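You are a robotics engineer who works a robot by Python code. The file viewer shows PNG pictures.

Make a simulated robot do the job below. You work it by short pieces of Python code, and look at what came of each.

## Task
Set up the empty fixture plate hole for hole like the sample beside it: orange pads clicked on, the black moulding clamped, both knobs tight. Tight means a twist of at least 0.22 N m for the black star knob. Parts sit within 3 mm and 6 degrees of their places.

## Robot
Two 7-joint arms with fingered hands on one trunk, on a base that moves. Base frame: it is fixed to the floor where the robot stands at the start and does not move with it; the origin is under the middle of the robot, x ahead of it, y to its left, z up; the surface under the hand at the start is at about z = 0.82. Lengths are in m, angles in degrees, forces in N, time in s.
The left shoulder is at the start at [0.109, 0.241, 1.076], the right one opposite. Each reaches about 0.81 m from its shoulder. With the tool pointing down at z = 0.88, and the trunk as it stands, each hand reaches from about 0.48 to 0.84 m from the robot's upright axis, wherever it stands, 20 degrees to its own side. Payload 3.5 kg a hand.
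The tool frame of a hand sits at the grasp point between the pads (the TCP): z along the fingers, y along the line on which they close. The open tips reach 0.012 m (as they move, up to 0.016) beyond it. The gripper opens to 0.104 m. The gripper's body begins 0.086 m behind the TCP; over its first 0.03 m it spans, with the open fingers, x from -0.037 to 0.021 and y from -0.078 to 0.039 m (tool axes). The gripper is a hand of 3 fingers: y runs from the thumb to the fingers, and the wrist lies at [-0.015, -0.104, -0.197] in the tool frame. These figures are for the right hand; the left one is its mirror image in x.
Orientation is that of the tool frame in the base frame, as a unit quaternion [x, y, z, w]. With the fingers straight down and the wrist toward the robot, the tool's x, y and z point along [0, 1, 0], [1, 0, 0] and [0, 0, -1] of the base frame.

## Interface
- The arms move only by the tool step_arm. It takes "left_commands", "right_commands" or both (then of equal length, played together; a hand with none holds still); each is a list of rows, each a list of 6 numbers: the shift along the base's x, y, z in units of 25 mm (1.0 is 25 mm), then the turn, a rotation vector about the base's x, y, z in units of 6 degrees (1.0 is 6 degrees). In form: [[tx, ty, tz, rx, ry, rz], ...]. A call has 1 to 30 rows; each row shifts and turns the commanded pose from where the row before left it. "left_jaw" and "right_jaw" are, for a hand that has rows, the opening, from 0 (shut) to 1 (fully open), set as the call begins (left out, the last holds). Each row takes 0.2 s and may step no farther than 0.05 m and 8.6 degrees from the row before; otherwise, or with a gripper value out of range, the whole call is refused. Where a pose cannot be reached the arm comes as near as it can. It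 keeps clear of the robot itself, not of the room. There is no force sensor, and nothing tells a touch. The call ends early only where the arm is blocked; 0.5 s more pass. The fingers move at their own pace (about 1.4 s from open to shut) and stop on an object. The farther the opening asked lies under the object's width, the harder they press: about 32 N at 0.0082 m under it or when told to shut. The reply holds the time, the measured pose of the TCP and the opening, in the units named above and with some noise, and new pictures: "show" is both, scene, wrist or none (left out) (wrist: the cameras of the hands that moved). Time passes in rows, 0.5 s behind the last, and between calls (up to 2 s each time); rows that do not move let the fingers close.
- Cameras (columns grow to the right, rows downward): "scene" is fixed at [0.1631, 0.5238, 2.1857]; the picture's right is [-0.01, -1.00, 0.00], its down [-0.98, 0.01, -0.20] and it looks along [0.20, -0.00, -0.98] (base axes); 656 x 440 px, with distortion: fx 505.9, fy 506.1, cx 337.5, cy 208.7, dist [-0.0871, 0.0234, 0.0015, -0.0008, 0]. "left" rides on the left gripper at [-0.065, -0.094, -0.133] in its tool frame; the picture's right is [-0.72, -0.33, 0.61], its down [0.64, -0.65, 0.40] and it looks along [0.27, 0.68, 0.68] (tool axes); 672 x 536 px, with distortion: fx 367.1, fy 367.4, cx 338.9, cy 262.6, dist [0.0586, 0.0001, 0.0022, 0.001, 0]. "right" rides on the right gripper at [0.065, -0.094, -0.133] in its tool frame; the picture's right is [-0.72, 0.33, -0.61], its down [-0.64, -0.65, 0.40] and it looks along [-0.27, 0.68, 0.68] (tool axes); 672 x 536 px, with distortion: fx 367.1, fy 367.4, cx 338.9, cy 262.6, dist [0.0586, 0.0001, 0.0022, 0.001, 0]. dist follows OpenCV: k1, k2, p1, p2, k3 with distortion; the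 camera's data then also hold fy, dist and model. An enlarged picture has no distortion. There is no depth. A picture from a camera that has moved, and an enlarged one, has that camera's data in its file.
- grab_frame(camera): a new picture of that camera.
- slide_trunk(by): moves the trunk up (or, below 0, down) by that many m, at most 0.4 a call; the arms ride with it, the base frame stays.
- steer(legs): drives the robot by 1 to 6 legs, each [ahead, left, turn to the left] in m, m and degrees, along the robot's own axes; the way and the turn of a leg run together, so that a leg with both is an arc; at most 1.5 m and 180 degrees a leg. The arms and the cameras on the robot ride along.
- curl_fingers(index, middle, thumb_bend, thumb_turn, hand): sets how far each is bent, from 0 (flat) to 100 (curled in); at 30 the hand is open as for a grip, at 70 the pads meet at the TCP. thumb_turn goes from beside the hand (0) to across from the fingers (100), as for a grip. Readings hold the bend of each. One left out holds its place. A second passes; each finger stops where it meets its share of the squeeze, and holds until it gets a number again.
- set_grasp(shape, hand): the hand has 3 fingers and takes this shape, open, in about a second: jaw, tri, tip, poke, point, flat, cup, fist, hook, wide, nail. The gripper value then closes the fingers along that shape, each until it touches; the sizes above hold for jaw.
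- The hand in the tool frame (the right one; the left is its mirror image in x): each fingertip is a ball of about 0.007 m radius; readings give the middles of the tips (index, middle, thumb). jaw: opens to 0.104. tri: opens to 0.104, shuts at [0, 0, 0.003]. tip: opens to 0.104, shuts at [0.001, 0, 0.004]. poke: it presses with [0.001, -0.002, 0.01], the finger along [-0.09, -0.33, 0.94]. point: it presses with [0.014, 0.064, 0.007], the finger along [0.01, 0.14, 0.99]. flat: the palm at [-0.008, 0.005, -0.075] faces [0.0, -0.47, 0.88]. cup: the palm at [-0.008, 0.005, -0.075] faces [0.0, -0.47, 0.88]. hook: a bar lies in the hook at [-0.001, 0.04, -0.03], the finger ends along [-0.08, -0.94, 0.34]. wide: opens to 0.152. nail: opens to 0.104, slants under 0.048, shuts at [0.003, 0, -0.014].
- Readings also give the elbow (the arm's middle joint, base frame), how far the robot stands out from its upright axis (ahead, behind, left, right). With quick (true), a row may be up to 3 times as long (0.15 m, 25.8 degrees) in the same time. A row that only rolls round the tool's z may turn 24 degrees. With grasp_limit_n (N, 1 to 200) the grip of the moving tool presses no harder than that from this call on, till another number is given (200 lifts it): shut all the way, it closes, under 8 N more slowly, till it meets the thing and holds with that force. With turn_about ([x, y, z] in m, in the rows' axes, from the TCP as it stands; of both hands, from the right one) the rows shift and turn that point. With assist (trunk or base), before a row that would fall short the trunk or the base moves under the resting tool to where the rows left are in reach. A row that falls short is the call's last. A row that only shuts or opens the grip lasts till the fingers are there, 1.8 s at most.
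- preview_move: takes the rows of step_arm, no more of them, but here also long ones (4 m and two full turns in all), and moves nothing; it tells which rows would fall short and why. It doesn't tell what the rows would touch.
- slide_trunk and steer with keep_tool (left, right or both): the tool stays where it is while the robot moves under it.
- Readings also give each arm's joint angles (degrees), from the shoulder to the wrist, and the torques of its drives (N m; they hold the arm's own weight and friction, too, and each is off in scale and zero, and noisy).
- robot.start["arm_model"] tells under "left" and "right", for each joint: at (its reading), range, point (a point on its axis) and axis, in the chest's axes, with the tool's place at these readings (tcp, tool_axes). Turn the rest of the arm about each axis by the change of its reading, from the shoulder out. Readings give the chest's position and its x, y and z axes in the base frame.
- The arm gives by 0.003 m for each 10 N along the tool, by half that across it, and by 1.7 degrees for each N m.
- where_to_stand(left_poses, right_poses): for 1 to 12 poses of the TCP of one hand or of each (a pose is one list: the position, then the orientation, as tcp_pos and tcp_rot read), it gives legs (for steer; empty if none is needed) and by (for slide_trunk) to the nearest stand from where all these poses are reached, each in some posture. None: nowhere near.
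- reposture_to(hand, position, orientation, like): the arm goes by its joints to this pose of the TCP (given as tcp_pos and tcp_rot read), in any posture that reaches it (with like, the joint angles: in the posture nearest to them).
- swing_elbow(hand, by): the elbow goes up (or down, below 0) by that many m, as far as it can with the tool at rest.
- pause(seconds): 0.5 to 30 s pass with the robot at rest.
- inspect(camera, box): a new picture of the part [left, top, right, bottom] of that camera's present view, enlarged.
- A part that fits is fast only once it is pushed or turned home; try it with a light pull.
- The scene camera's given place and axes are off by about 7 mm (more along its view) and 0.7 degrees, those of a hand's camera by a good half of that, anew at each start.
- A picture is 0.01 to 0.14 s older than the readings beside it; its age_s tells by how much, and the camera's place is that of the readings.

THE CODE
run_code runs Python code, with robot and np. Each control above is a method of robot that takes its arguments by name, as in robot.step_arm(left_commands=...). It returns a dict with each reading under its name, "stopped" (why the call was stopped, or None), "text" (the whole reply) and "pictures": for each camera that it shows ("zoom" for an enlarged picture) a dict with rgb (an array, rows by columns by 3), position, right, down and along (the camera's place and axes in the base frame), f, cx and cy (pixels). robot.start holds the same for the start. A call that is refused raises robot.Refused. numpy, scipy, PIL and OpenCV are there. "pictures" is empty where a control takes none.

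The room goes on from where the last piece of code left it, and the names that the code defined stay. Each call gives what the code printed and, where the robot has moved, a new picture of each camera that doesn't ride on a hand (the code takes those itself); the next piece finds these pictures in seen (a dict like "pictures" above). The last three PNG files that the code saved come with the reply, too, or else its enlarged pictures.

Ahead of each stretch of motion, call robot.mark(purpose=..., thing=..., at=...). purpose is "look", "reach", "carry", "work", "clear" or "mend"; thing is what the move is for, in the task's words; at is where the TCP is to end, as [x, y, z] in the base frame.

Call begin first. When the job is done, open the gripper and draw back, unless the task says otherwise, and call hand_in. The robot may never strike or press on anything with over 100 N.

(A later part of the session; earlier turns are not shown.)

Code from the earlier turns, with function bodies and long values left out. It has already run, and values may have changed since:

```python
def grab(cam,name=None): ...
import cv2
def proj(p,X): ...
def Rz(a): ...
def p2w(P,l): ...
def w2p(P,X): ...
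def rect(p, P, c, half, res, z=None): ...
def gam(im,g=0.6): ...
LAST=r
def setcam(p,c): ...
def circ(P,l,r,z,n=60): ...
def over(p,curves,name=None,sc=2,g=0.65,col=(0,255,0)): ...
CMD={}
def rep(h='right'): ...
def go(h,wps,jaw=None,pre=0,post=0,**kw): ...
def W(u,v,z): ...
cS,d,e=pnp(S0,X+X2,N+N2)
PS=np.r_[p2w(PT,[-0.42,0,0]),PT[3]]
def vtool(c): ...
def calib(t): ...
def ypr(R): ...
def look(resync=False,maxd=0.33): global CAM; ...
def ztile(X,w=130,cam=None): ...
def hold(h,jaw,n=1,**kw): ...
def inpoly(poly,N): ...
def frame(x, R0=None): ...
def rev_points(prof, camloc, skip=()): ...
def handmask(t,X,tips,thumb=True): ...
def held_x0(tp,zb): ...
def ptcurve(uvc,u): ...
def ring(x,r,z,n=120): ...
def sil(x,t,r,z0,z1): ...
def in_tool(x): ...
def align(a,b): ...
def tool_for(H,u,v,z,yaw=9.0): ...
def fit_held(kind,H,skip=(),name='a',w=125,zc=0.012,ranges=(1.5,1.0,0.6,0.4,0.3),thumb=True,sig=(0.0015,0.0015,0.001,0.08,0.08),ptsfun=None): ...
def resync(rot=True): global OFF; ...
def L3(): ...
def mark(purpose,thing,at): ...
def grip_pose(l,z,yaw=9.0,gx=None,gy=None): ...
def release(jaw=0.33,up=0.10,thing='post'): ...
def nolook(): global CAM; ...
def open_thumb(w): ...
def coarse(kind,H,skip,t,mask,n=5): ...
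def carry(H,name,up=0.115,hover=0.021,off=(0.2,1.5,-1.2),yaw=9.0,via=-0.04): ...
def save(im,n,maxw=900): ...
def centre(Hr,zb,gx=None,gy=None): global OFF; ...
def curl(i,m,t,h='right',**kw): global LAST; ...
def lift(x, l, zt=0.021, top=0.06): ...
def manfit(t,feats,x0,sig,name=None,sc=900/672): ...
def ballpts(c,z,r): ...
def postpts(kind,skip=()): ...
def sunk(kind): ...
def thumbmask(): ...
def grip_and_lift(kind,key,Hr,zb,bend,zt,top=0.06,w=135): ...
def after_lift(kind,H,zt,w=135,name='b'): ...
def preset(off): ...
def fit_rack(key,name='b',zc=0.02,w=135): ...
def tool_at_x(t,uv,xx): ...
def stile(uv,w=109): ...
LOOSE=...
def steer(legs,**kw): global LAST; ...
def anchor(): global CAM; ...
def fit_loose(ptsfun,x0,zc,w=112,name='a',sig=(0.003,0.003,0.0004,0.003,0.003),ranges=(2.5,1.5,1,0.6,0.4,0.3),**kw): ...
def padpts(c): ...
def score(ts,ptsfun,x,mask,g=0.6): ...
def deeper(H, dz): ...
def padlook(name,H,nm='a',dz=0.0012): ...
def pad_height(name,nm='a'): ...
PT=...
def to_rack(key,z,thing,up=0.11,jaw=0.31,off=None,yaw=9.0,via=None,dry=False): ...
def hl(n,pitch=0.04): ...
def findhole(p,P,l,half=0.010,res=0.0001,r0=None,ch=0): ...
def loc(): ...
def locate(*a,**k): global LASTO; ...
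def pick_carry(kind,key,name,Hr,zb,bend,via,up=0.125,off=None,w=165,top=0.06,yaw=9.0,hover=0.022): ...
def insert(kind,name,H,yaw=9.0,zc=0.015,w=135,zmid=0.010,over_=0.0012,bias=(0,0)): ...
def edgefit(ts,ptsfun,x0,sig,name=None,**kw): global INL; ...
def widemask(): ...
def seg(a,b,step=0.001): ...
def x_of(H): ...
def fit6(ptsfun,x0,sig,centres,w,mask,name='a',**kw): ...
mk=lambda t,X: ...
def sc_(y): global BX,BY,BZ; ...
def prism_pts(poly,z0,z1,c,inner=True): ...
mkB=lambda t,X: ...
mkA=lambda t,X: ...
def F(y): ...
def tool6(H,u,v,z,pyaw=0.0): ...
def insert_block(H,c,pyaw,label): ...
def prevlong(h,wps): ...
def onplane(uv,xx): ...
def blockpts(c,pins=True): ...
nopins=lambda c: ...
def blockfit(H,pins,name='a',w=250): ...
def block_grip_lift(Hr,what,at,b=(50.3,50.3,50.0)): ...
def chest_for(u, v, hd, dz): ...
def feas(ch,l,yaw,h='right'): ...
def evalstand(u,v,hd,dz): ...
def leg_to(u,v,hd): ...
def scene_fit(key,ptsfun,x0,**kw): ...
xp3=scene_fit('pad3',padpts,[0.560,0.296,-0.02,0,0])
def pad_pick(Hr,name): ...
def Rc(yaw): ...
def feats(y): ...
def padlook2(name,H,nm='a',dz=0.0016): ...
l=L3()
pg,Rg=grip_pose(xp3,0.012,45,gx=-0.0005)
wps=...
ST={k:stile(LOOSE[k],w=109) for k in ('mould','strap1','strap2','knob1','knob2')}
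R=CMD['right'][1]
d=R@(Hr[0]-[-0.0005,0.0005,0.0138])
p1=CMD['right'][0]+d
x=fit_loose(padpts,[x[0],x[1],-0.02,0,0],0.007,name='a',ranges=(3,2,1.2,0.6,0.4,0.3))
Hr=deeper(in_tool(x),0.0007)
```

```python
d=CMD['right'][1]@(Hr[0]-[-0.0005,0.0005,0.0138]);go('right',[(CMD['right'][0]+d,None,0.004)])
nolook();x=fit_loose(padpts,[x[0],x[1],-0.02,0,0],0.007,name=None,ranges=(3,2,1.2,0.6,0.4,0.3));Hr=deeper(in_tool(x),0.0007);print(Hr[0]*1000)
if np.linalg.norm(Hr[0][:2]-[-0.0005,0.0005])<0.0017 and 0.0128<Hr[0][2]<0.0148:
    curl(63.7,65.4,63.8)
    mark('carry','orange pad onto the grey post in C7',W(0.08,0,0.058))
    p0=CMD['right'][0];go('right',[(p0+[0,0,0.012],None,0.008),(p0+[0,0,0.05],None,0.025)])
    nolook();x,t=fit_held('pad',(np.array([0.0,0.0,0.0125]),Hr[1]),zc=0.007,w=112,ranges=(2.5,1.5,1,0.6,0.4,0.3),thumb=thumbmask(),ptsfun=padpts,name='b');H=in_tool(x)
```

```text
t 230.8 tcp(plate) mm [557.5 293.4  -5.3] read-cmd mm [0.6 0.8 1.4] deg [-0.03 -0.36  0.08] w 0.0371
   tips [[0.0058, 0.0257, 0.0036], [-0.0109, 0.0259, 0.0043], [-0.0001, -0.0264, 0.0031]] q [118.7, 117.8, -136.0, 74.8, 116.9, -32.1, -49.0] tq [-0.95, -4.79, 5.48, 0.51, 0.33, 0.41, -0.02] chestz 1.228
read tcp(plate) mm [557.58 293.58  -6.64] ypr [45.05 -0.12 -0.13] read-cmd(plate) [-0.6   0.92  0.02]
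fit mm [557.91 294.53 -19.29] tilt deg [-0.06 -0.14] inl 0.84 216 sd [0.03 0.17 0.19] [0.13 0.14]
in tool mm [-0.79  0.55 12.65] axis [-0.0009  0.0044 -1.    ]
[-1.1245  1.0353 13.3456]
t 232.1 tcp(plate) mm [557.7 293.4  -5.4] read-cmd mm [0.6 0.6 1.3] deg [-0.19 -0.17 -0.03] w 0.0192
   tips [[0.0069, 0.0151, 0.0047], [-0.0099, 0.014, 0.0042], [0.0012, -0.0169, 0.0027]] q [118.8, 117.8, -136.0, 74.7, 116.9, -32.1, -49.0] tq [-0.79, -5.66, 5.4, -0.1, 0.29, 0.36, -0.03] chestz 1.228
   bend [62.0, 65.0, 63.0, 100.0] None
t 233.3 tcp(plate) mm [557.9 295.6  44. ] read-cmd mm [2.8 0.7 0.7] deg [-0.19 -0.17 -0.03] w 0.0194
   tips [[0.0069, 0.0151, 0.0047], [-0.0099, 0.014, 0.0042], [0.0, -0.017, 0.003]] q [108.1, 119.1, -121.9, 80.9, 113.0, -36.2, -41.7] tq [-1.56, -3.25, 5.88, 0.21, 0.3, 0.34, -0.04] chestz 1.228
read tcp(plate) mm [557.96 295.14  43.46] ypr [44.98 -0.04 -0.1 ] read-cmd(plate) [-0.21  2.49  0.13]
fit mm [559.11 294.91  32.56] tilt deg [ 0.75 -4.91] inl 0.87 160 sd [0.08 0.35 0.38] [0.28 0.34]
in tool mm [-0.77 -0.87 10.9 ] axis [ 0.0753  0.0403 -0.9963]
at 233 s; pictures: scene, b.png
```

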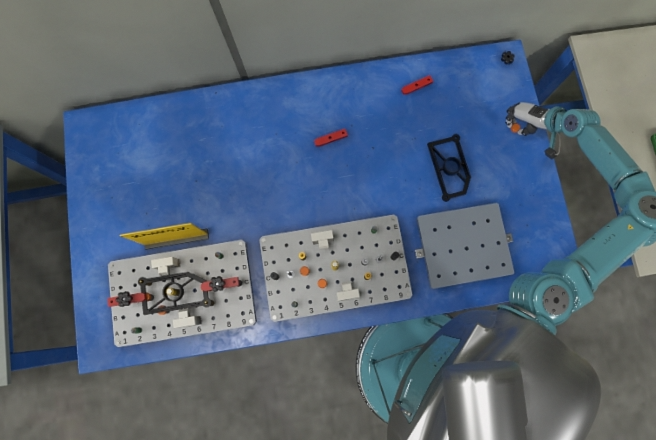

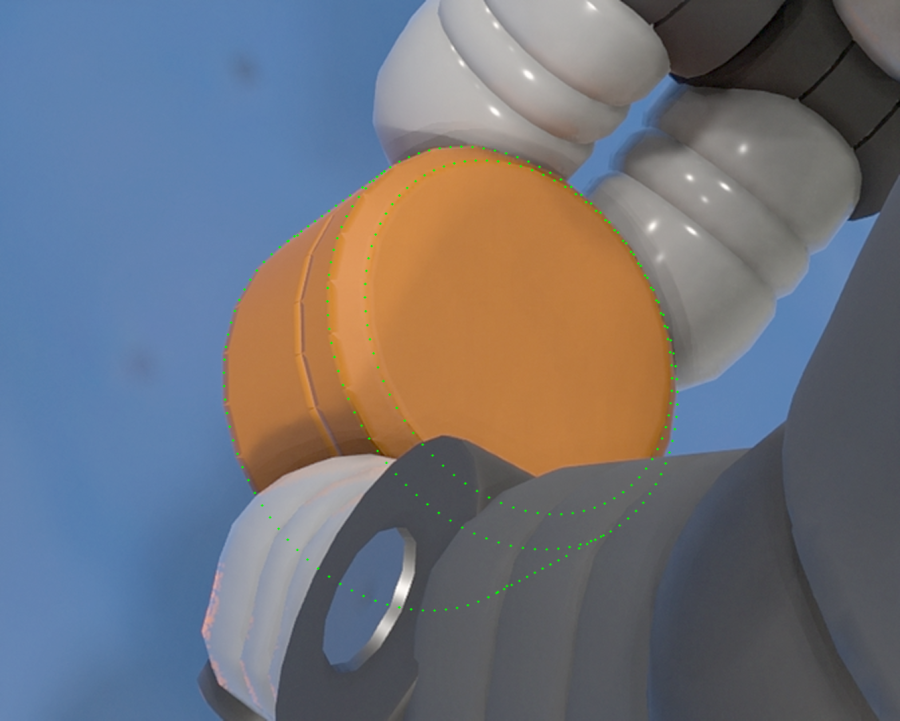

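```python
def tipdepth(H,thumb_extra=0.0):
    tp=np.array(LAST['right_fingertips'])
    def dist(dz):
        o,R=deeper(H,dz);d=tp-o;a=R[:,2];return np.linalg.norm(d-np.outer(d@a,a),axis=1)
    zs=np.arange(-0.002,0.006,0.0001);e=[abs(dist(z)[2]-thumb_extra-dist(z)[:2].mean()) for z in zs];z=zs[int(np.argmin(e))]
    print('dz',round(z*1000,1),'dist',np.round(dist(z)*1000,1));return z
dz=tipdepth(H);H=deeper(H,0.5*(dz+0.0015));print(H[0]*1000)
CMD['right']=list(vtool(CAM));l=L3()
pe,Re=tool_for(H,0.08,0.0,0.046,137);le=w2p(PT,pe)
def Rc(yaw): return tool_for(H,0,0,0,yaw)[1]
wps=[(W(l[0]-0.05,l[1]-0.03,0.095),Rc(52),0.04),(W(0.26,0.10,0.125),Rc(100),0.045),(W(le[0]+0.005,le[1]+0.005,0.12),Re,0.045),(W(le[0],le[1],0.10),Re,0.02),(pe,Re,0.012)]
prevlong('right',wps)
```

```text
dz 0.7 dist [16.9 16.9 17. ]
[-1.2949 -0.1058 12.0011]
every row is in reach
right fingertips at the last pose, as now bent (base frame): [[0.283, 0.455, 0.894], [0.295, 0.465, 0.894], [0.311, 0.437, 0.894]]
at 233 s; pictures: scene
```

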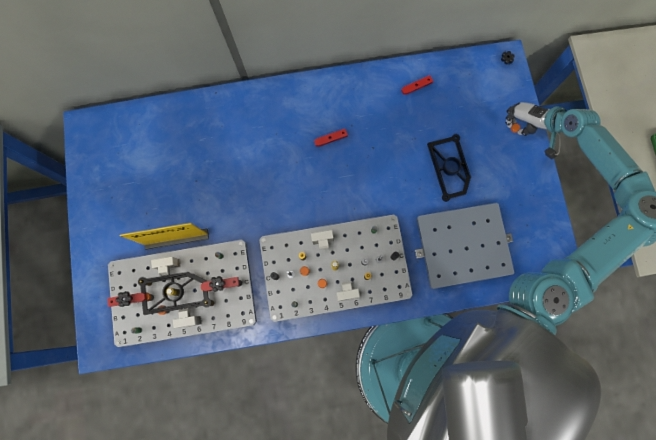

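```python
go('right',wps)
H0=H
H,b=padlook2('C7',H,dz=0.0011);tipdepth(H)
```

```text
t 237.4 tcp(plate) mm [81.1 -0.5 58.5] read-cmd mm [-0.3 -0.6  0.4] deg [0.2  0.01 0.17] w 0.019
   tips [[0.0069, 0.0151, 0.0047], [-0.0099, 0.014, 0.0042], [0.0, -0.017, 0.003]] q [90.5, 57.2, -110.7, 114.3, 104.9, -35.1, -38.4] tq [9.47, 0.26, 5.68, 0.99, 0.28, 0.49, -0.05] chestz 1.2291
10 holes d [ 1.03 -0.6  -0.32] [-0.032  0.009 -0.009] e mm 0.012 r 5.23
visual tcp(plate) mm [82.59 -1.61 58.1 ] ypr [137.11  -2.5    4.15] vis-cmd(plate) mm [ 2.06 -1.54  0.04]
fit mm [82.25 -1.15 46.78] tilt deg [0.32 0.16] inl 0.88 158 sd [0.46 0.14 0.5 ] [0.31 0.28]
in tool mm [-1.39 -0.51 11.24] axis [ 0.0783  0.0448 -0.9959]
pad base [81.34 -1.3  45.68] | nearest to axis on the ray [80.25 -1.48 44.25] [62.0, 64.0, 63.0, 100.0]
dz -1.0 dist [17.1 16.8 16.9]
at 237 s; pictures: scene, a.png
```

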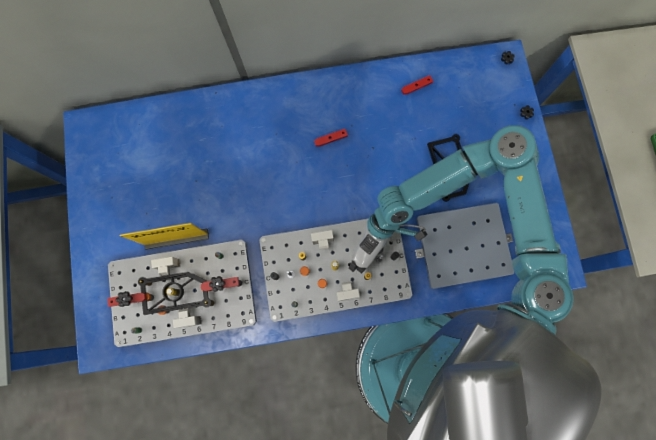

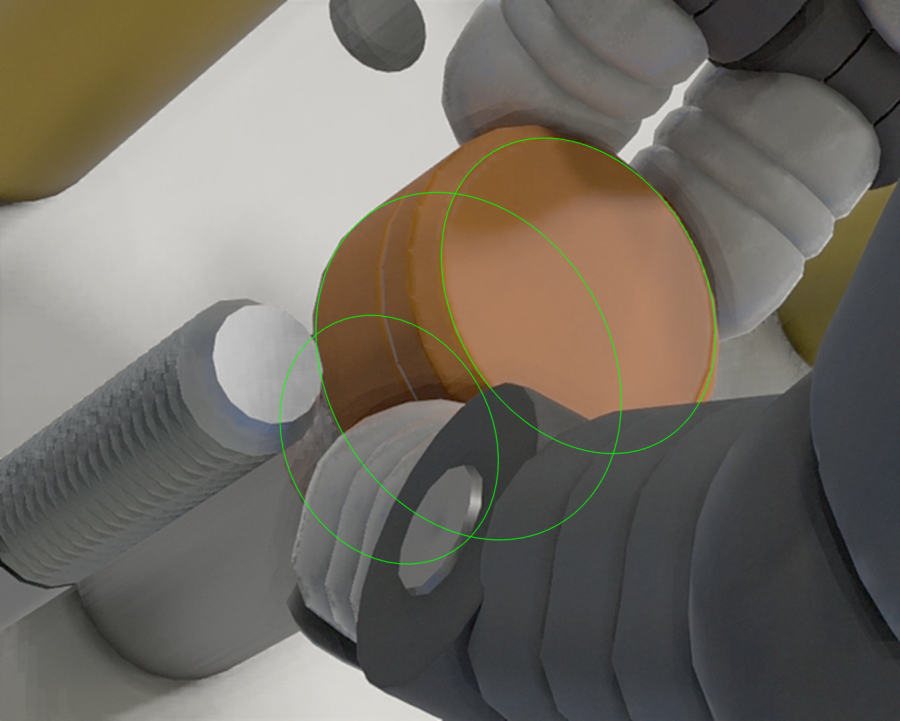

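```python
h=hl('C7');print(h);H=deeper(H,-0.0003)
resync();p1,R1=tool_for(H,h[0],h[1],0.0425,137)
go('right',[(p1,R1,0.002)],quiet=True)
H,b=padlook2('C7',H,dz=0.0008);tipdepth(H)
```

```text
[0.08 0.   0.  ]
OFF [11.48 -2.71  1.13]
9 holes d [ 0.83  0.06 -0.9 ] [0.082 0.099 0.073] e mm 0.011 r 5.229
visual tcp(plate) mm [81.07 -0.45 55.06] ypr [137.06  -2.15   4.51] vis-cmd(plate) mm [ 0.1  -0.17  0.44]
fit mm [80.7  -0.04 43.6 ] tilt deg [ 0.29 -0.26] inl 0.92 158 sd [0.39 0.12 0.43] [0.3  0.26]
in tool mm [-1.45 -0.39 11.37] axis [ 0.0798  0.0442 -0.9958]
pad base [80.05 -0.15 42.8 ] | nearest to axis on the ray [80.03 -0.15 42.73] [62.0, 64.0, 63.0, 100.0]
dz -0.9 dist [17.1 16.8 16.9]
at 238 s; pictures: scene, a.png
```

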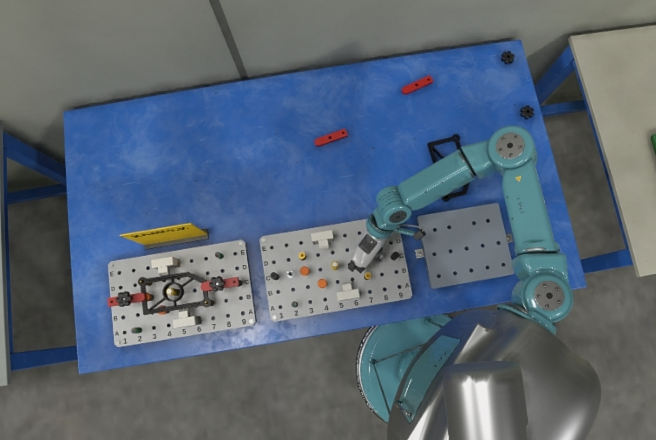

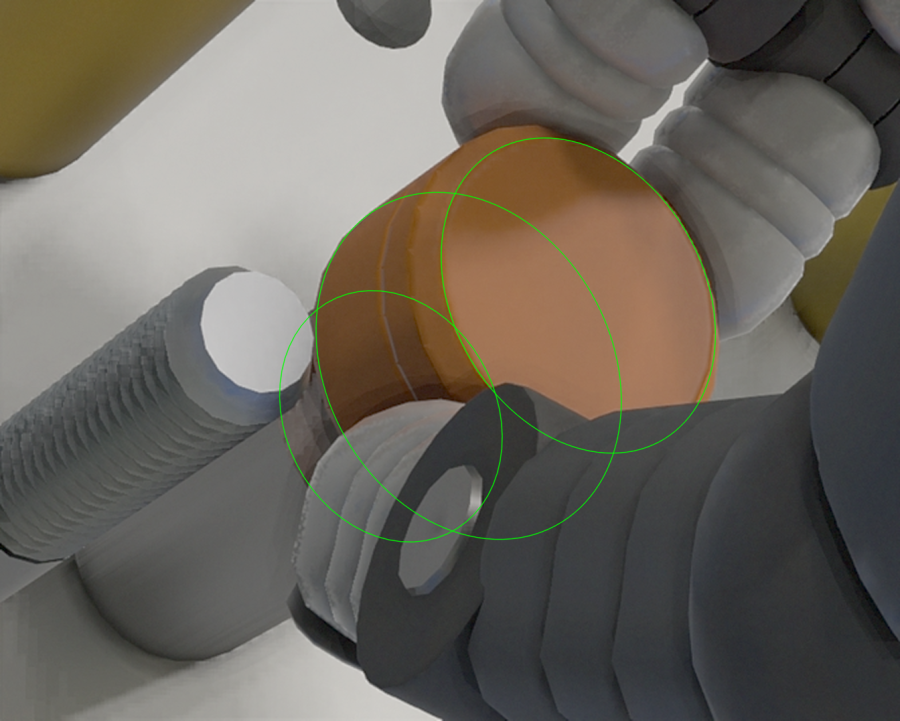

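```python
mark('work','press the orange pad on until it clicks in C7',CMD['right'][0]+[0,0,-0.013])
go('right',[(CMD['right'][0]+Rz(PT[3])@[0,0,0.0365-b[2]],None,0.003)])
H,b=padlook2('C7',H,dz=0.0008)
```

```text
t 239.2 tcp(plate) mm [79.8  0.3 49.4] read-cmd mm [0.4 1.2 1.1] deg [-0.33 -0.38 -0.01] w 0.019
   tips [[0.0069, 0.0151, 0.0047], [-0.0099, 0.014, 0.0042], [0.0, -0.017, 0.003]] q [89.3, 56.3, -110.7, 112.8, 105.0, -34.9, -39.2] tq [9.71, 0.62, 5.27, 1.2, 0.28, 0.4, -0.02] chestz 1.2291
9 holes d [ 0.69  0.11 -0.11] [ 0.073 -0.09   0.032] e mm 0.012 r 5.23
visual tcp(plate) mm [81.64 -0.43 49.16] ypr [137.07  -2.12   4.54] vis-cmd(plate) mm [ 0.67 -0.14  0.83]
fit mm [80.7  -0.17 37.07] tilt deg [ 0.23 -0.  ] inl 0.91 149 sd [0.45 0.13 0.48] [0.3 0.3]
in tool mm [-1.74  0.13 12.01] axis [ 0.0822  0.0394 -0.9958]
pad base [80.04 -0.28 36.26] | nearest to axis on the ray [80.05 -0.28 36.23] [62.0, 64.0, 63.0, 100.0]
at 239 s; pictures: scene, a.png
```

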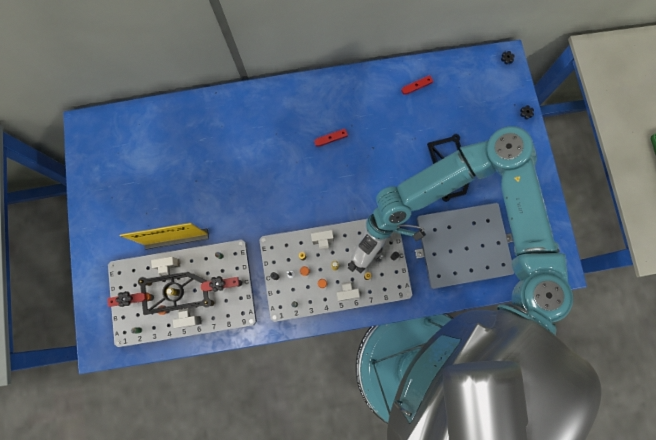

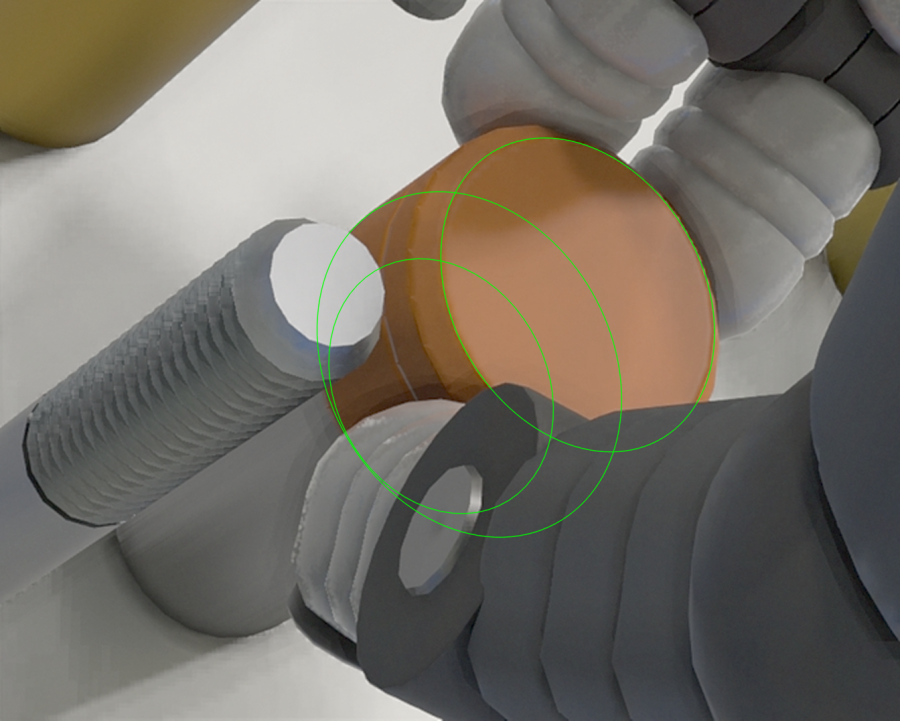

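```python
R=CMD['right'][1];yh=R[:,1].copy();yh[2]=0
go('right',[(CMD['right'][0]+yh*0.001+[0,0,-0.0082],None,0.003)])
H,b=padlook2('C7',H,dz=0.0008)
```

```text
t 240.3 tcp(plate) mm [78.2 -0.4 43.7] read-cmd mm [0.1 2.  3.6] deg [-0.01 -0.24  0.08] w 0.0184
   tips [[0.0069, 0.0151, 0.0047], [-0.0099, 0.014, 0.0042], [0.0, -0.017, 0.003]] q [88.3, 55.1, -111.4, 111.2, 105.4, -33.5, -40.4] tq [9.1, 0.56, 3.93, 0.6, 0.05, 0.22, -0.12] chestz 1.2315
9 holes d [ 0.12 -1.19  0.58] [-0.037  0.028  0.123] e mm 0.011 r 5.231
visual tcp(plate) mm [78.95 -1.09 43.1 ] ypr [137.06  -2.29   4.39] vis-cmd(plate) mm [-1.23 -0.19  2.98]
fit mm [77.94 -0.61 32.51] tilt deg [ 1.34 -2.09] inl 0.89 148 sd [0.44 0.11 0.45] [0.29 0.28]
in tool mm [-1.81  0.08 10.5 ] axis [ 0.0722  0.0829 -0.9939]
pad base [77.27 -0.73 31.71] | nearest to axis on the ray [80.04 -0.26 35.18] [63.0, 65.0, 63.0, 100.0]
at 240 s; pictures: scene, a.png
```

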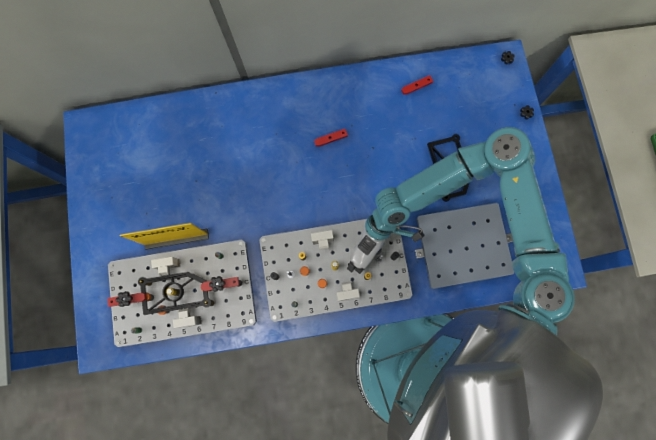

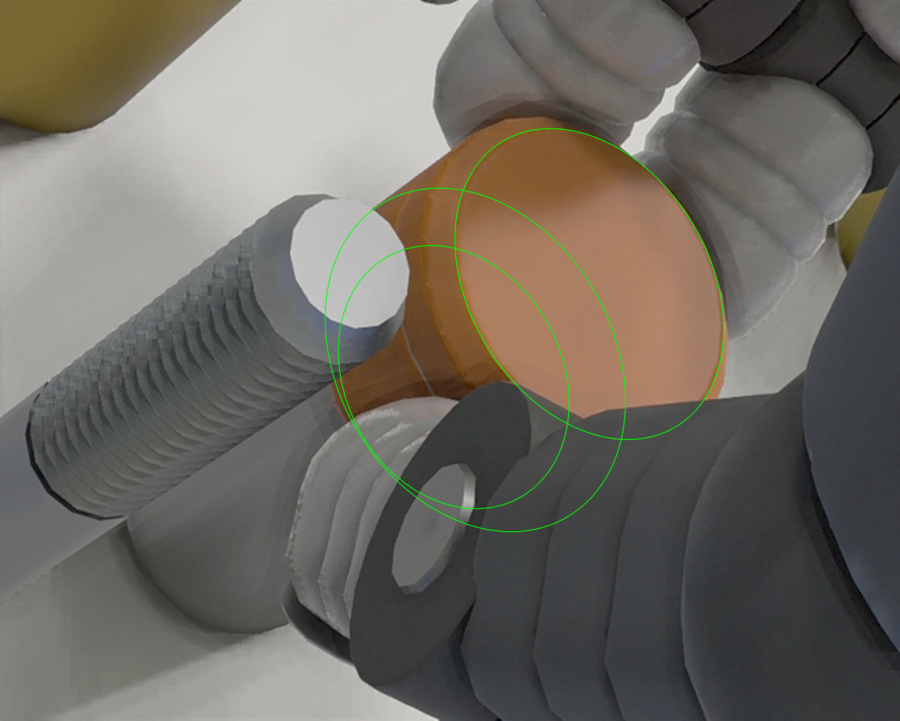

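```python
mark('work','try the orange pad in C7 with a light pull',CMD['right'][0]+[0,0,0.009])
go('right',[(CMD['right'][0]+Rz(PT[3])@[0.0008,0.0005,0.009],None,0.003)])
look();t=ztile(W(0.08,0,0.022),w=150,cam=CAM)
over(t,[circ(PT,h,0.009,0),circ(PT,h,0.009,0.005),circ(PT,h,0.0105,0.0454+0.005)],'a',g=0.55)
```

```text
t 241.3 tcp(plate) mm [79.7  0.4 50.8] read-cmd mm [0.6 1.4 1.7] deg [-0.32 -0.38  0.09] w 0.0189
   tips [[0.0069, 0.0151, 0.0047], [-0.0099, 0.014, 0.0042], [0.0, -0.017, 0.003]] q [89.1, 55.9, -111.0, 112.0, 105.6, -34.6, -40.0] tq [10.53, 1.57, 5.75, 1.13, 0.34, 0.34, -0.02] chestz 1.2314
9 holes d [ 0.11 -0.31  0.46] [-0.012  0.029  0.026] e mm 0.011 r 5.229
visual tcp(plate) mm [80.7   0.44 49.61] ypr [137.08  -2.15   4.52] vis-cmd(plate) mm [-0.28  0.84  0.48]
at 241 s; pictures: scene, a.png
```

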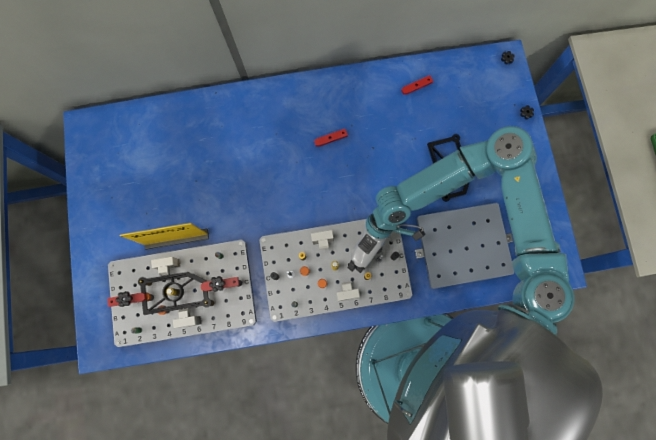

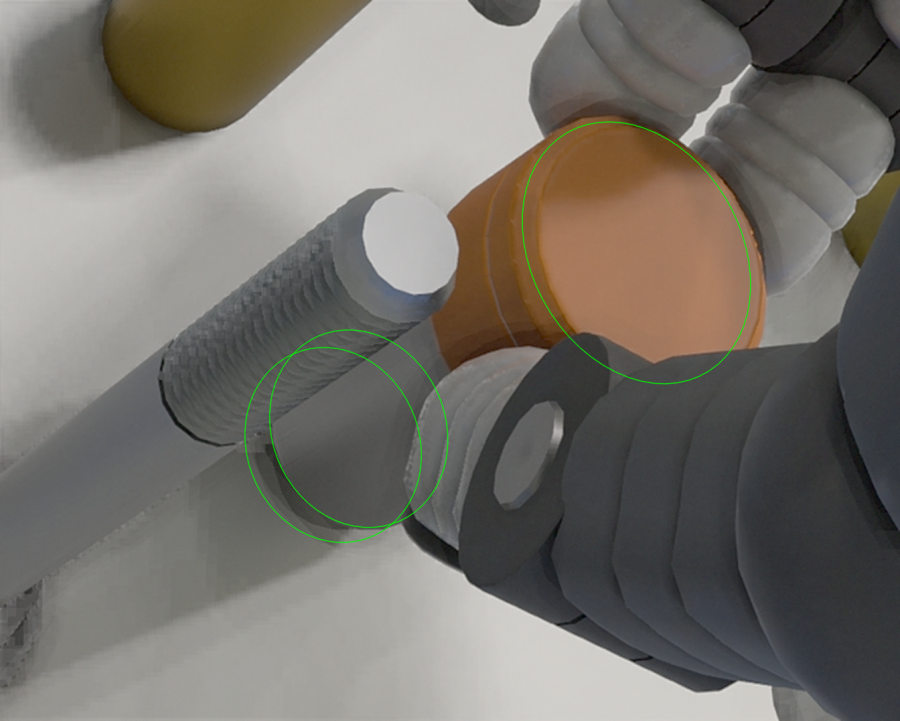

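```python
mark('work','set the post with its pad back home in C7',CMD['right'][0]+[0,0,-0.0072])
go('right',[(CMD['right'][0]+Rz(PT[3])@[0.0003,-0.0005,-0.0072],None,0.004)])
release(0.36,thing='orange pad in C7');rep()
l=L3();go('right',[(W(l[0],l[1],0.078),None,0.015)],quiet=True)
x=pad_height('C7')
```

```text
t 242.0 tcp(plate) mm [79.2  1.4 42.6] read-cmd mm [2.  2.4 0.7] deg [-0.26 -0.23  0.09] w 0.0189
   tips [[0.0069, 0.0151, 0.0047], [-0.0099, 0.014, 0.0042], [0.0, -0.017, 0.003]] q [88.1, 55.5, -111.0, 111.3, 105.5, -33.9, -40.6] tq [8.89, 1.19, 4.7, 0.38, 0.09, 0.24, -0.14] chestz 1.2315
t 242.6 tcp(plate) mm [78.1  1.4 43.3] read-cmd mm [1.8 3.5 1.4] deg [-0.32 -0.38  0.09] w 0.0185
   tips [[0.0062, 0.0181, 0.0048], [-0.0097, 0.0149, 0.0038], [0.0002, -0.0181, 0.0031]] q [88.0, 55.5, -111.1, 111.3, 105.4, -33.9, -40.6] tq [9.46, 0.69, 4.86, 0.83, 0.23, 0.35, -0.07] chestz 1.2314
9 holes d [ 0.2  -1.14  0.43] [ 0.055 -0.057  0.037] e mm 0.012 r 5.226
visual tcp(plate) mm [80.68 -0.38 78.03] ypr [137.06  -2.13   4.44] vis-cmd(plate) mm [-0.6   0.51  0.03]
fit mm [80.    0.26 -0.07] tilt deg [0. 0.] inl 0.9 62 sd [0.24 0.04 0.5 ] [0.15 0.17]
fit mm [79.96  0.31 32.7 ] tilt deg [ 0.04 -0.24] inl 0.78 180 sd [0.07 0.03 0.12] [0.15 0.13]
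at 244 s; pictures: scene, a.png
```

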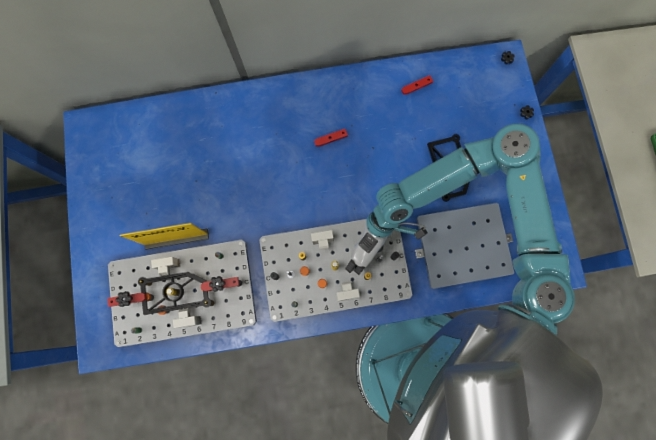

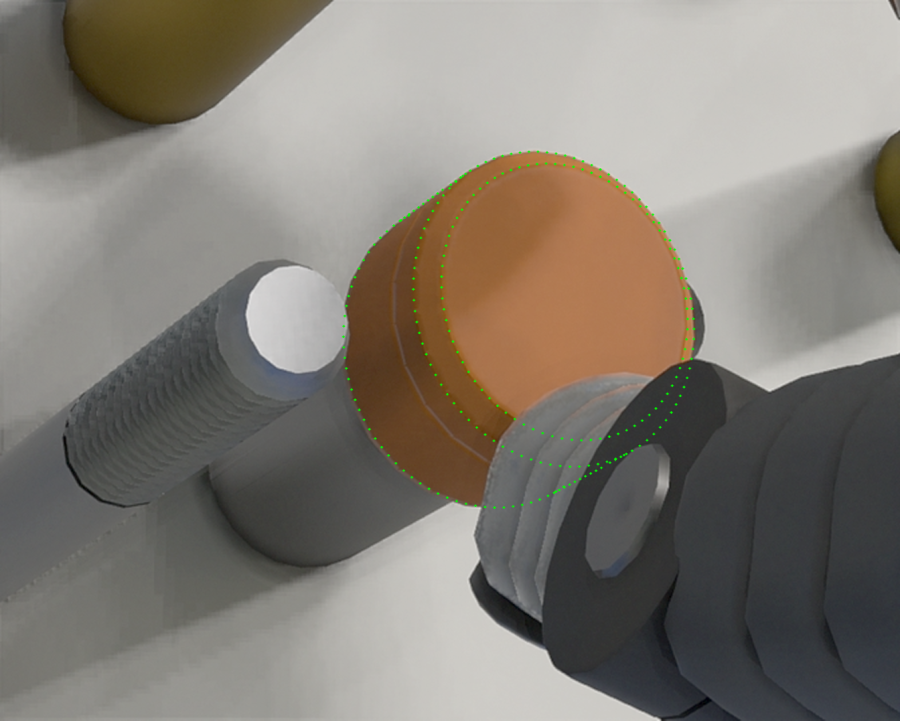

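```python
im,U,V=rect(ST['mould'],PT,[0.365,0.224,-0.014],(0.085,0.112),0.00025)
save(gam(im,0.5),'a')
ts=stile(proj(cS,p2w(PS,[0,0,0.05])),w=150);ST['sample']=ts
im,U,V=rect(ts,PS,[0,0,0.052],(0.18,0.11),0.0004);save(gam(im,0.55),'b')
ts=stile(proj(cS,p2w(PS,[0,0,0.05])),w=96)
im,U,V=rect(ts,PS,[0,0,0.052],(0.112,0.075),0.00025);save(gam(im,0.5),'c')
```

```text
at 244 s; pictures: a.png, b.png, c.png
```

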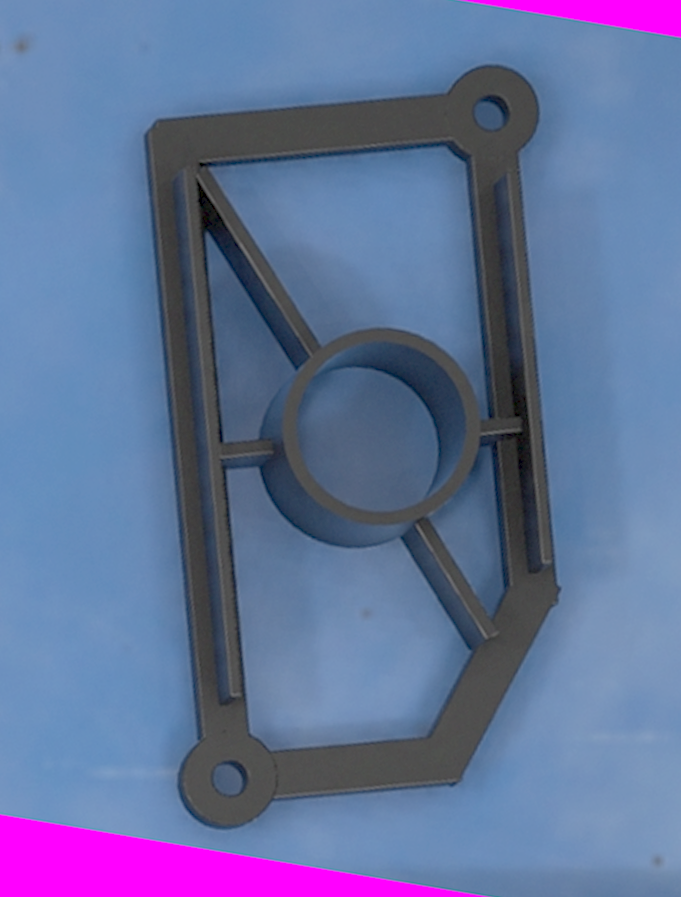

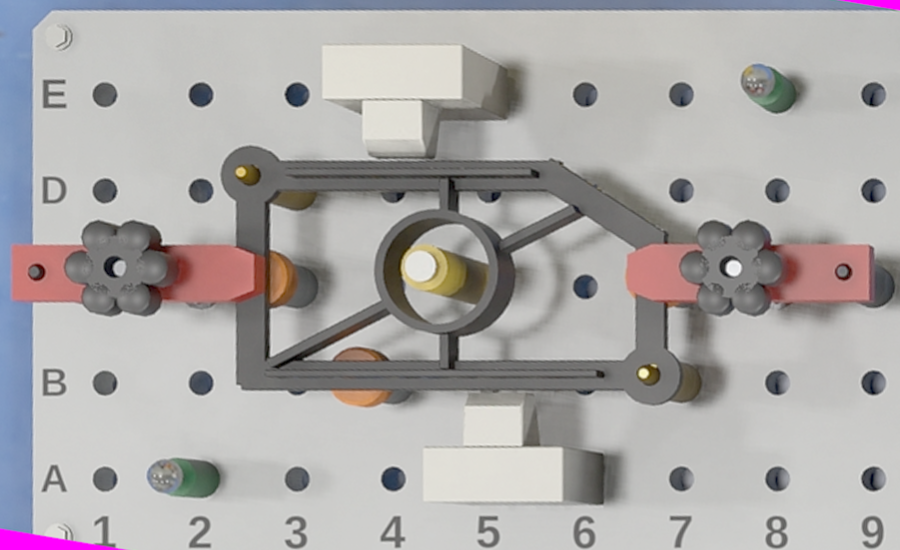

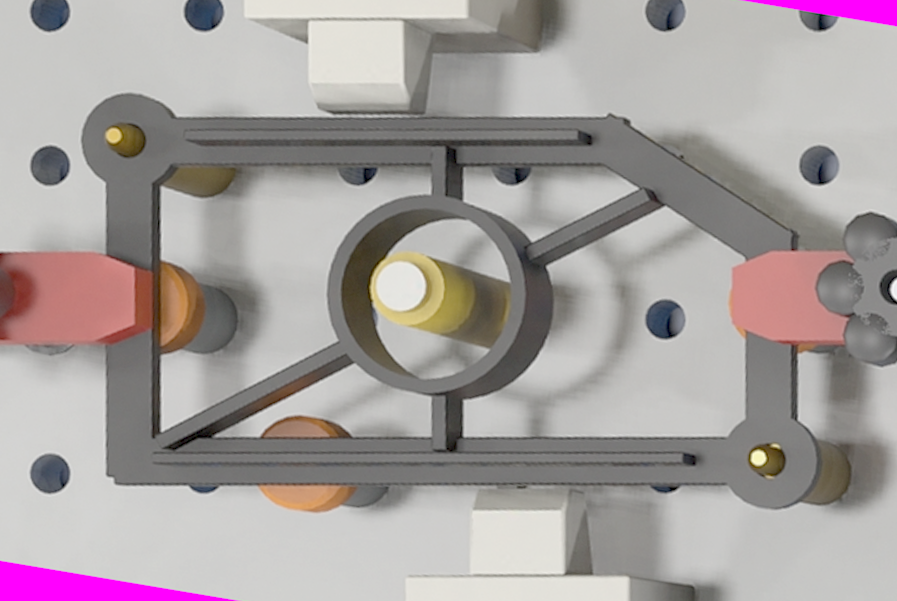

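```python
class Body:
    # a height field with a flat bottom, made of polygons and discs (mm); gives silhouette points for edgefit
    def __init__(s,items,half=(110,70),res=0.1):
        s.res=res;s.half=np.array(half);s.h=np.zeros((int(2*half[1]/res),int(2*half[0]/res)),np.float32);s.items=items;P=[];T=[]
        px=lambda q:np.round(((np.array(q,float)+s.half)/res-0.5)*16).astype(np.int32)
        for it in items:
            poly,z=np.array(it[0],float),it[1];m=np.zeros(s.h.shape,np.uint8);cv2.fillPoly(m,[px(poly)],1,cv2.LINE_8,4)
            s.h=np.where(m>0,0 if z==0 else np.maximum(s.h,z),s.h).astype(np.float32)
            for zz in ([0,it[2]] if z==0 else [0,z]):
                for a,b in zip(poly,np.roll(poly,-1,0)):
                    L=np.linalg.norm(b-a);n=max(1,int(round(L/1.0)));f=(np.arange(n)+0.5)/n
                    P.append(np.c_[a+np.outer(f,b-a),np.full(n,zz)]);T.append(np.tile(np.r_[(b-a)/L,0],(n,1)))
        s.P=np.vstack(P);s.T=np.vstack(T);s.zs=np.r_[0.0,np.arange(0.1,s.h.max()+0.2,0.2)];s.cache={}
    def hit(s,Q,c,z0=None):
        d=(c-Q)/(c[2]-Q[:,2:3]);S=Q[:,None,:2]+d[:,None,:2]*(s.zs[None,:,None]-Q[:,2,None,None])
        ij=((S+s.half)/s.res).astype(int);ok=(ij[...,0]>=0)&(ij[...,1]>=0)&(ij[...,0]<s.h.shape[1])&(ij[...,1]<s.h.shape[0])
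        hh=s.h[np.clip(ij[...,1],0,s.h.shape[0]-1),np.clip(ij[...,0],0,s.h.shape[1]-1)]*ok
        return ((hh>0)&(hh>=s.zs[None]-0.1)).any(1)
    def __call__(s,c):
        c=np.array(c)*1000;key=tuple(np.round(c/4))
        if key not in s.cache:
            n=np.cross(s.T,c-s.P);n/=np.linalg.norm(n,axis=1,keepdims=True)
            a,b=s.hit(s.P+0.3*n,c),s.hit(s.P-0.3*n,c);a2,b2=s.hit(s.P+1.3*n,c),s.hit(s.P-1.3*n,c)
            k=(a!=b)&(a2==a)&(b2==b);s.cache[key]=(s.P[k]/1000,s.T[k])
        return s.cache[key]
def disc(c,r,n=None):
    n=n or max(24,int(2*np.pi*r));a=np.arange(n)*2*np.pi/n;return np.c_[c[0]+r*np.cos(a),c[1]+r*np.sin(a)]
def bar(a,b,hw,e=0):
    a=np.array(a,float);b=np.array(b,float);t=(b-a)/np.linalg.norm(b-a);n=np.array([-t[1],t[0]]);a=a-e*t;b=b+e*t;return np.array([a-hw*n,b-hw*n,b+hw*n,a+hw*n])
def mould(hw=6,zf=6,zr=12,zt=22,ro=24.8,ri=21.3,re=12,rh=4.5,ch=(40,12)):
    it=[(bar((-80,-40),(80,-40),hw,4),zf),(bar((-80,-40),(-80,40),hw,4),zf),(bar((-80,40),(ch[0],40),hw,4),zf),(bar((ch[0],40),(80,ch[1]),hw,4),zf),(bar((80,ch[1]),(80,-40),hw,4),zf),
        (disc((-80,40),re),zf),(disc((80,-40),re),zf),(bar((-71,-40),(62,-40),1.5),zr+2),(bar((-64,40),(36,40),1.5),zr+2),
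        (bar((0,-39),(0,39),2),zr),(bar((-72,-36),(53,26.5),2),zr),(disc((0,0),ro),zt),(disc((0,0),ri),0,zt),(disc((-80,40),rh),0,zf),(disc((80,-40),rh),0,zf)]
    return Body(it)
MO=mould()
xm=edgefit(ST['mould'],MO,[0.370,0.2249,-0.02,0,0,np.radians(-84.9)],[0.003,0.003,0.0002,0.001,0.001,0.05],ranges=(1.5,1,0.6),ns=1,name='a')
o,Rm=frame(xm);P,_=MO((ST['mould']['position']-o)@Rm)
im,U,V=rect(ST['mould'],PT,[0.370,0.224,-0.014],(0.07,0.10),0.0002);im=gam(im,0.5).copy()
for X in o+P@Rm.T:
    c=ST['mould']['position'];Y=w2p(PT,X+(c-X)*((PT[2]-0.014-X[2])/(c[2]-X[2])));cv2.circle(im,(int(round((Y[0]-0.30)/0.0002*16)),int(round((0.324-Y[1])/0.0002*16))),16,(0,255,0),-1,cv2.LINE_AA,4)
save(im,'a')
```

```text
fit mm [370.58 225.07 -20.9 ] tilt deg [ -0.3   -0.09 -84.87] inl 0.41 1393 sd [0.05 0.04 0.16] [0.03 0.04 0.01]
at 244 s; pictures: a.png
```

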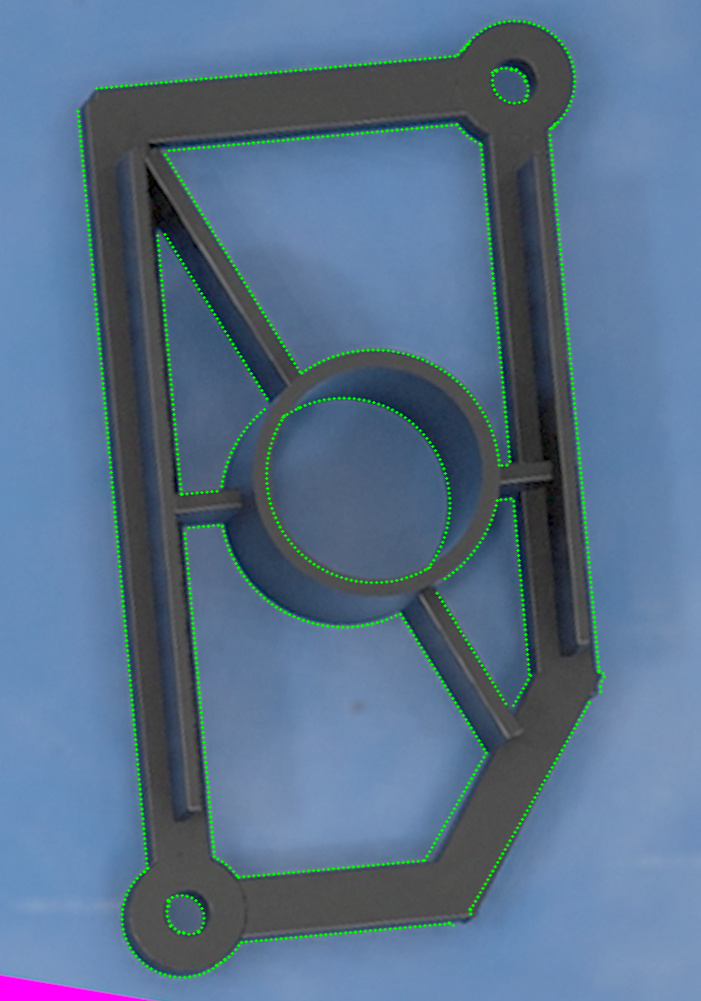

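```python
CMD['right']=list(vtool(CAM));l=L3()
ym=89+np.degrees(xm[5]);lm=[0.3703,0.2248]
pg,Rg=grip_pose(lm,0.026,ym,gx=-0.001,gy=0)
wps=[(W(l[0],l[1],0.108),None,0.03),(W(l[0]+0.04,l[1]+0.03,0.122),125,0.045),(W(0.25,0.14,0.115),55,0.045),(pg+[0,0,0.035],Rg,0.04),(pg,Rg,0.015)]
prevlong('right',wps+[(pg-[0,0,0.028],None),(pg+[0,0,0.09],None),(W(0.2,0.12,0.135),45),(W(0,0,0.135),89),(W(0,0,0.064),89)])
ch=(np.array(LAST['chest position']),np.array(LAST['chest axes']).T if 'chest axes' in LAST else None); print([k for k in LAST if 'chest' in k])
```

```text
every row is in reach
right fingertips at the last pose, as now bent (base frame): [[0.282, 0.554, 0.9], [0.299, 0.555, 0.9], [0.287, 0.502, 0.901]]
['chest position', 'chest axes']
at 244 s; pictures: scene
```

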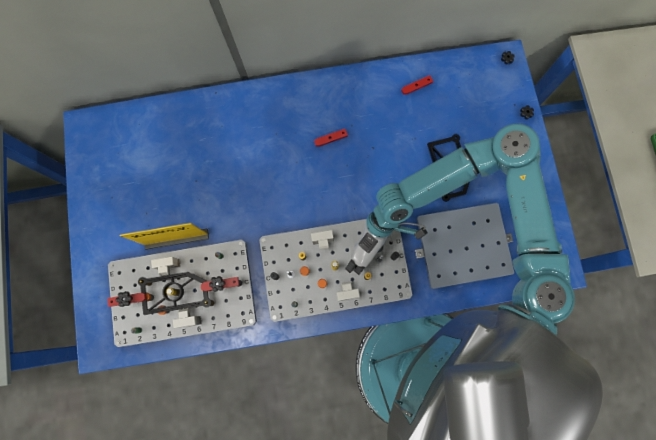

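```python
mark('reach','black moulding',pg-[0,0,0.0277])
go('right',wps,jaw=0.61)
nolook();f=setcam(grab('right'),CAM)
o,Rm=frame(xm);P,_=MO((f['position']-o)@Rm)
def dots(t,X,name,g=0.6,sc=2):
    im=over(t,[],sc=sc,g=g)
    for u in proj(t,X):
        if np.abs(u).max()<3000: cv2.circle(im,tuple(int(v) for v in np.round(((u+0.5)*sc-0.5)*16)),16,(0,255,0),-1,cv2.LINE_AA,4)
    if name: save(im,name,maxw=1100)
    return im
dots(f,o+P@Rm.T,'a')
```

```text
t 248.5 tcp(plate) mm [367.5 226.5  25.5] read-cmd mm [ 1.3  2.1 -0.5] deg [ 0.09 -0.24 -0.08] w 0.0623
   tips [[0.0059, 0.0376, 0.0042], [-0.0104, 0.0395, 0.0044], [0.0003, -0.0401, 0.0033]] q [90.5, 98.5, -121.8, 123.8, 24.5, -61.8, 105.4] tq [2.77, 0.99, 4.78, 0.61, -0.55, -0.01, 0.03] chestz 1.2296
read tcp(plate) mm [368.07 225.93  25.5 ] ypr [ 4.09 -0.14  0.1 ] read-cmd(plate) [-1.23  1.04 -0.5 ]
at 248 s; pictures: scene, a.png
```

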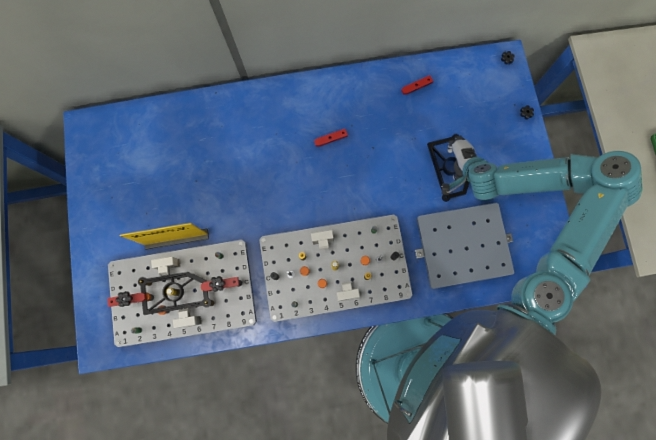

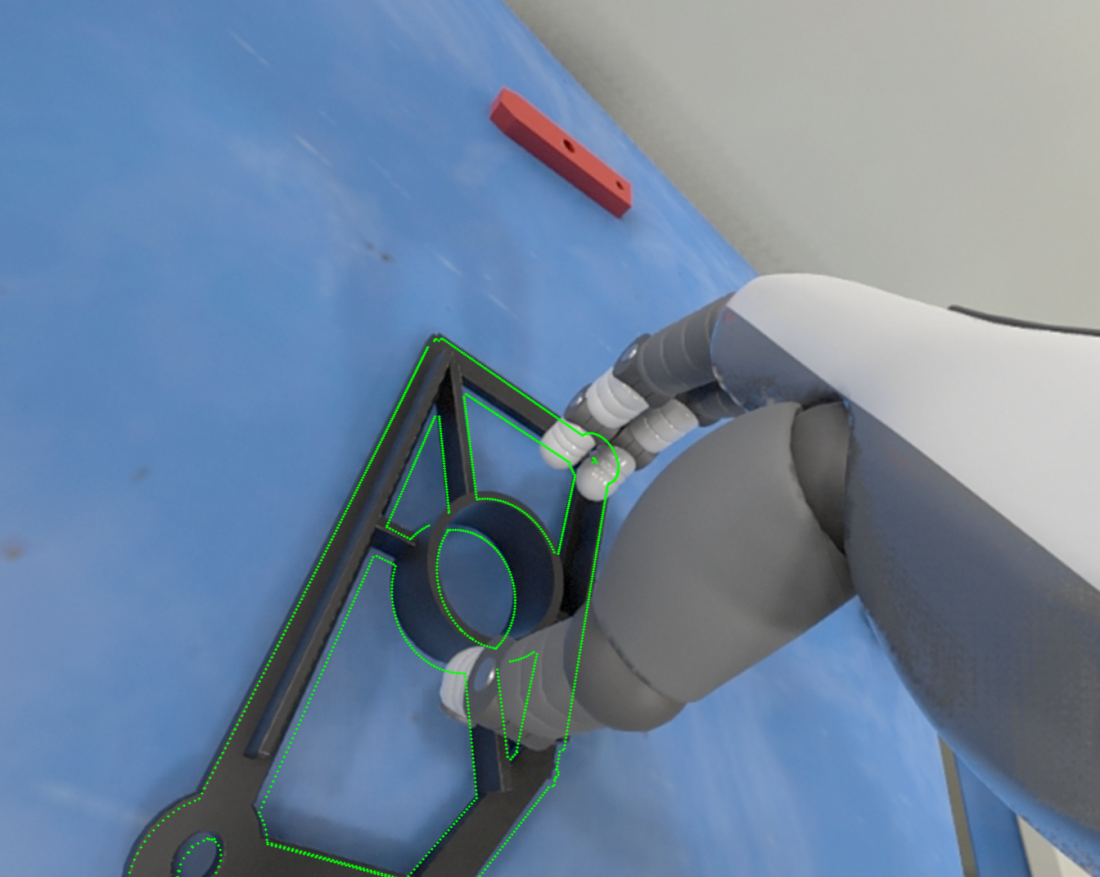

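```python
HM=np.array([(528,450),(555,400),(620,345),(730,285),(790,265),(1200,330),(1200,900),(1020,900),(860,610),(695,718),(640,748),(545,762),(432,728),(428,660),(465,615),(560,590),(600,540),(570,535),(528,500)])/1.637
def rawmask(poly):
    def m(t,X):
        f=dict(RAW);f.update({k:t[k] for k in('position','right','down','along')});uv=proj(f,X)
        return inpoly(poly,uv)|(uv[:,0]<2)|(uv[:,0]>670)|(uv[:,1]<2)|(uv[:,1]>534)
    return m
RAW={k:v for k,v in f.items() if k!='rgb'};RAW['rgb']=f['rgb']
def mfit(x0,sig,name='a',body=None,poly=None,centres=((0.07,-0.025,0.003),(0.005,-0.02,0.005),(-0.055,-0.02,0.005)),w=190,ranges=(2.5,1.5,1,0.6,0.4),ns=1):
    o,R=frame(x0);ts=[ztile(o+R@np.array(c),w=w,cam=CAM) for c in centres];body=body or MO
    x=edgefit(ts,body,x0,sig,ranges=ranges,mask=rawmask(HM if poly is None else poly),ns=ns)
    if name:
        o,R=frame(x);P,_=body((CAM['position']-o)@R);ims=[dots(t,o+P@R.T,None,sc=1) for t in ts]
        ims=[cv2.resize(i,(560,448)) for i in ims]
        while len(ims)<4: ims.append(ims[0]*0)
        save(np.vstack([np.hstack(ims[:2]),np.hstack(ims[2:4])]),name,maxw=1120)
    return x,ts
x,ts=mfit(np.r_[0.3703,0.2248,-0.02,0,0,xm[5]],[0.003,0.003,0.002,0.005,0.005,0.03]);Hr=in_tool(x)
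```

```text
fit mm [368.52 225.33 -18.01] tilt deg [ -1.37  -0.28 -85.05] inl 0.53 956 sd [0.02 0.03 0.07] [0.04 0.07 0.01]
in tool mm [-0.57 -0.67 43.51] axis [ 0.0086  0.0259 -0.9996]
at 248 s; pictures: a.png
```

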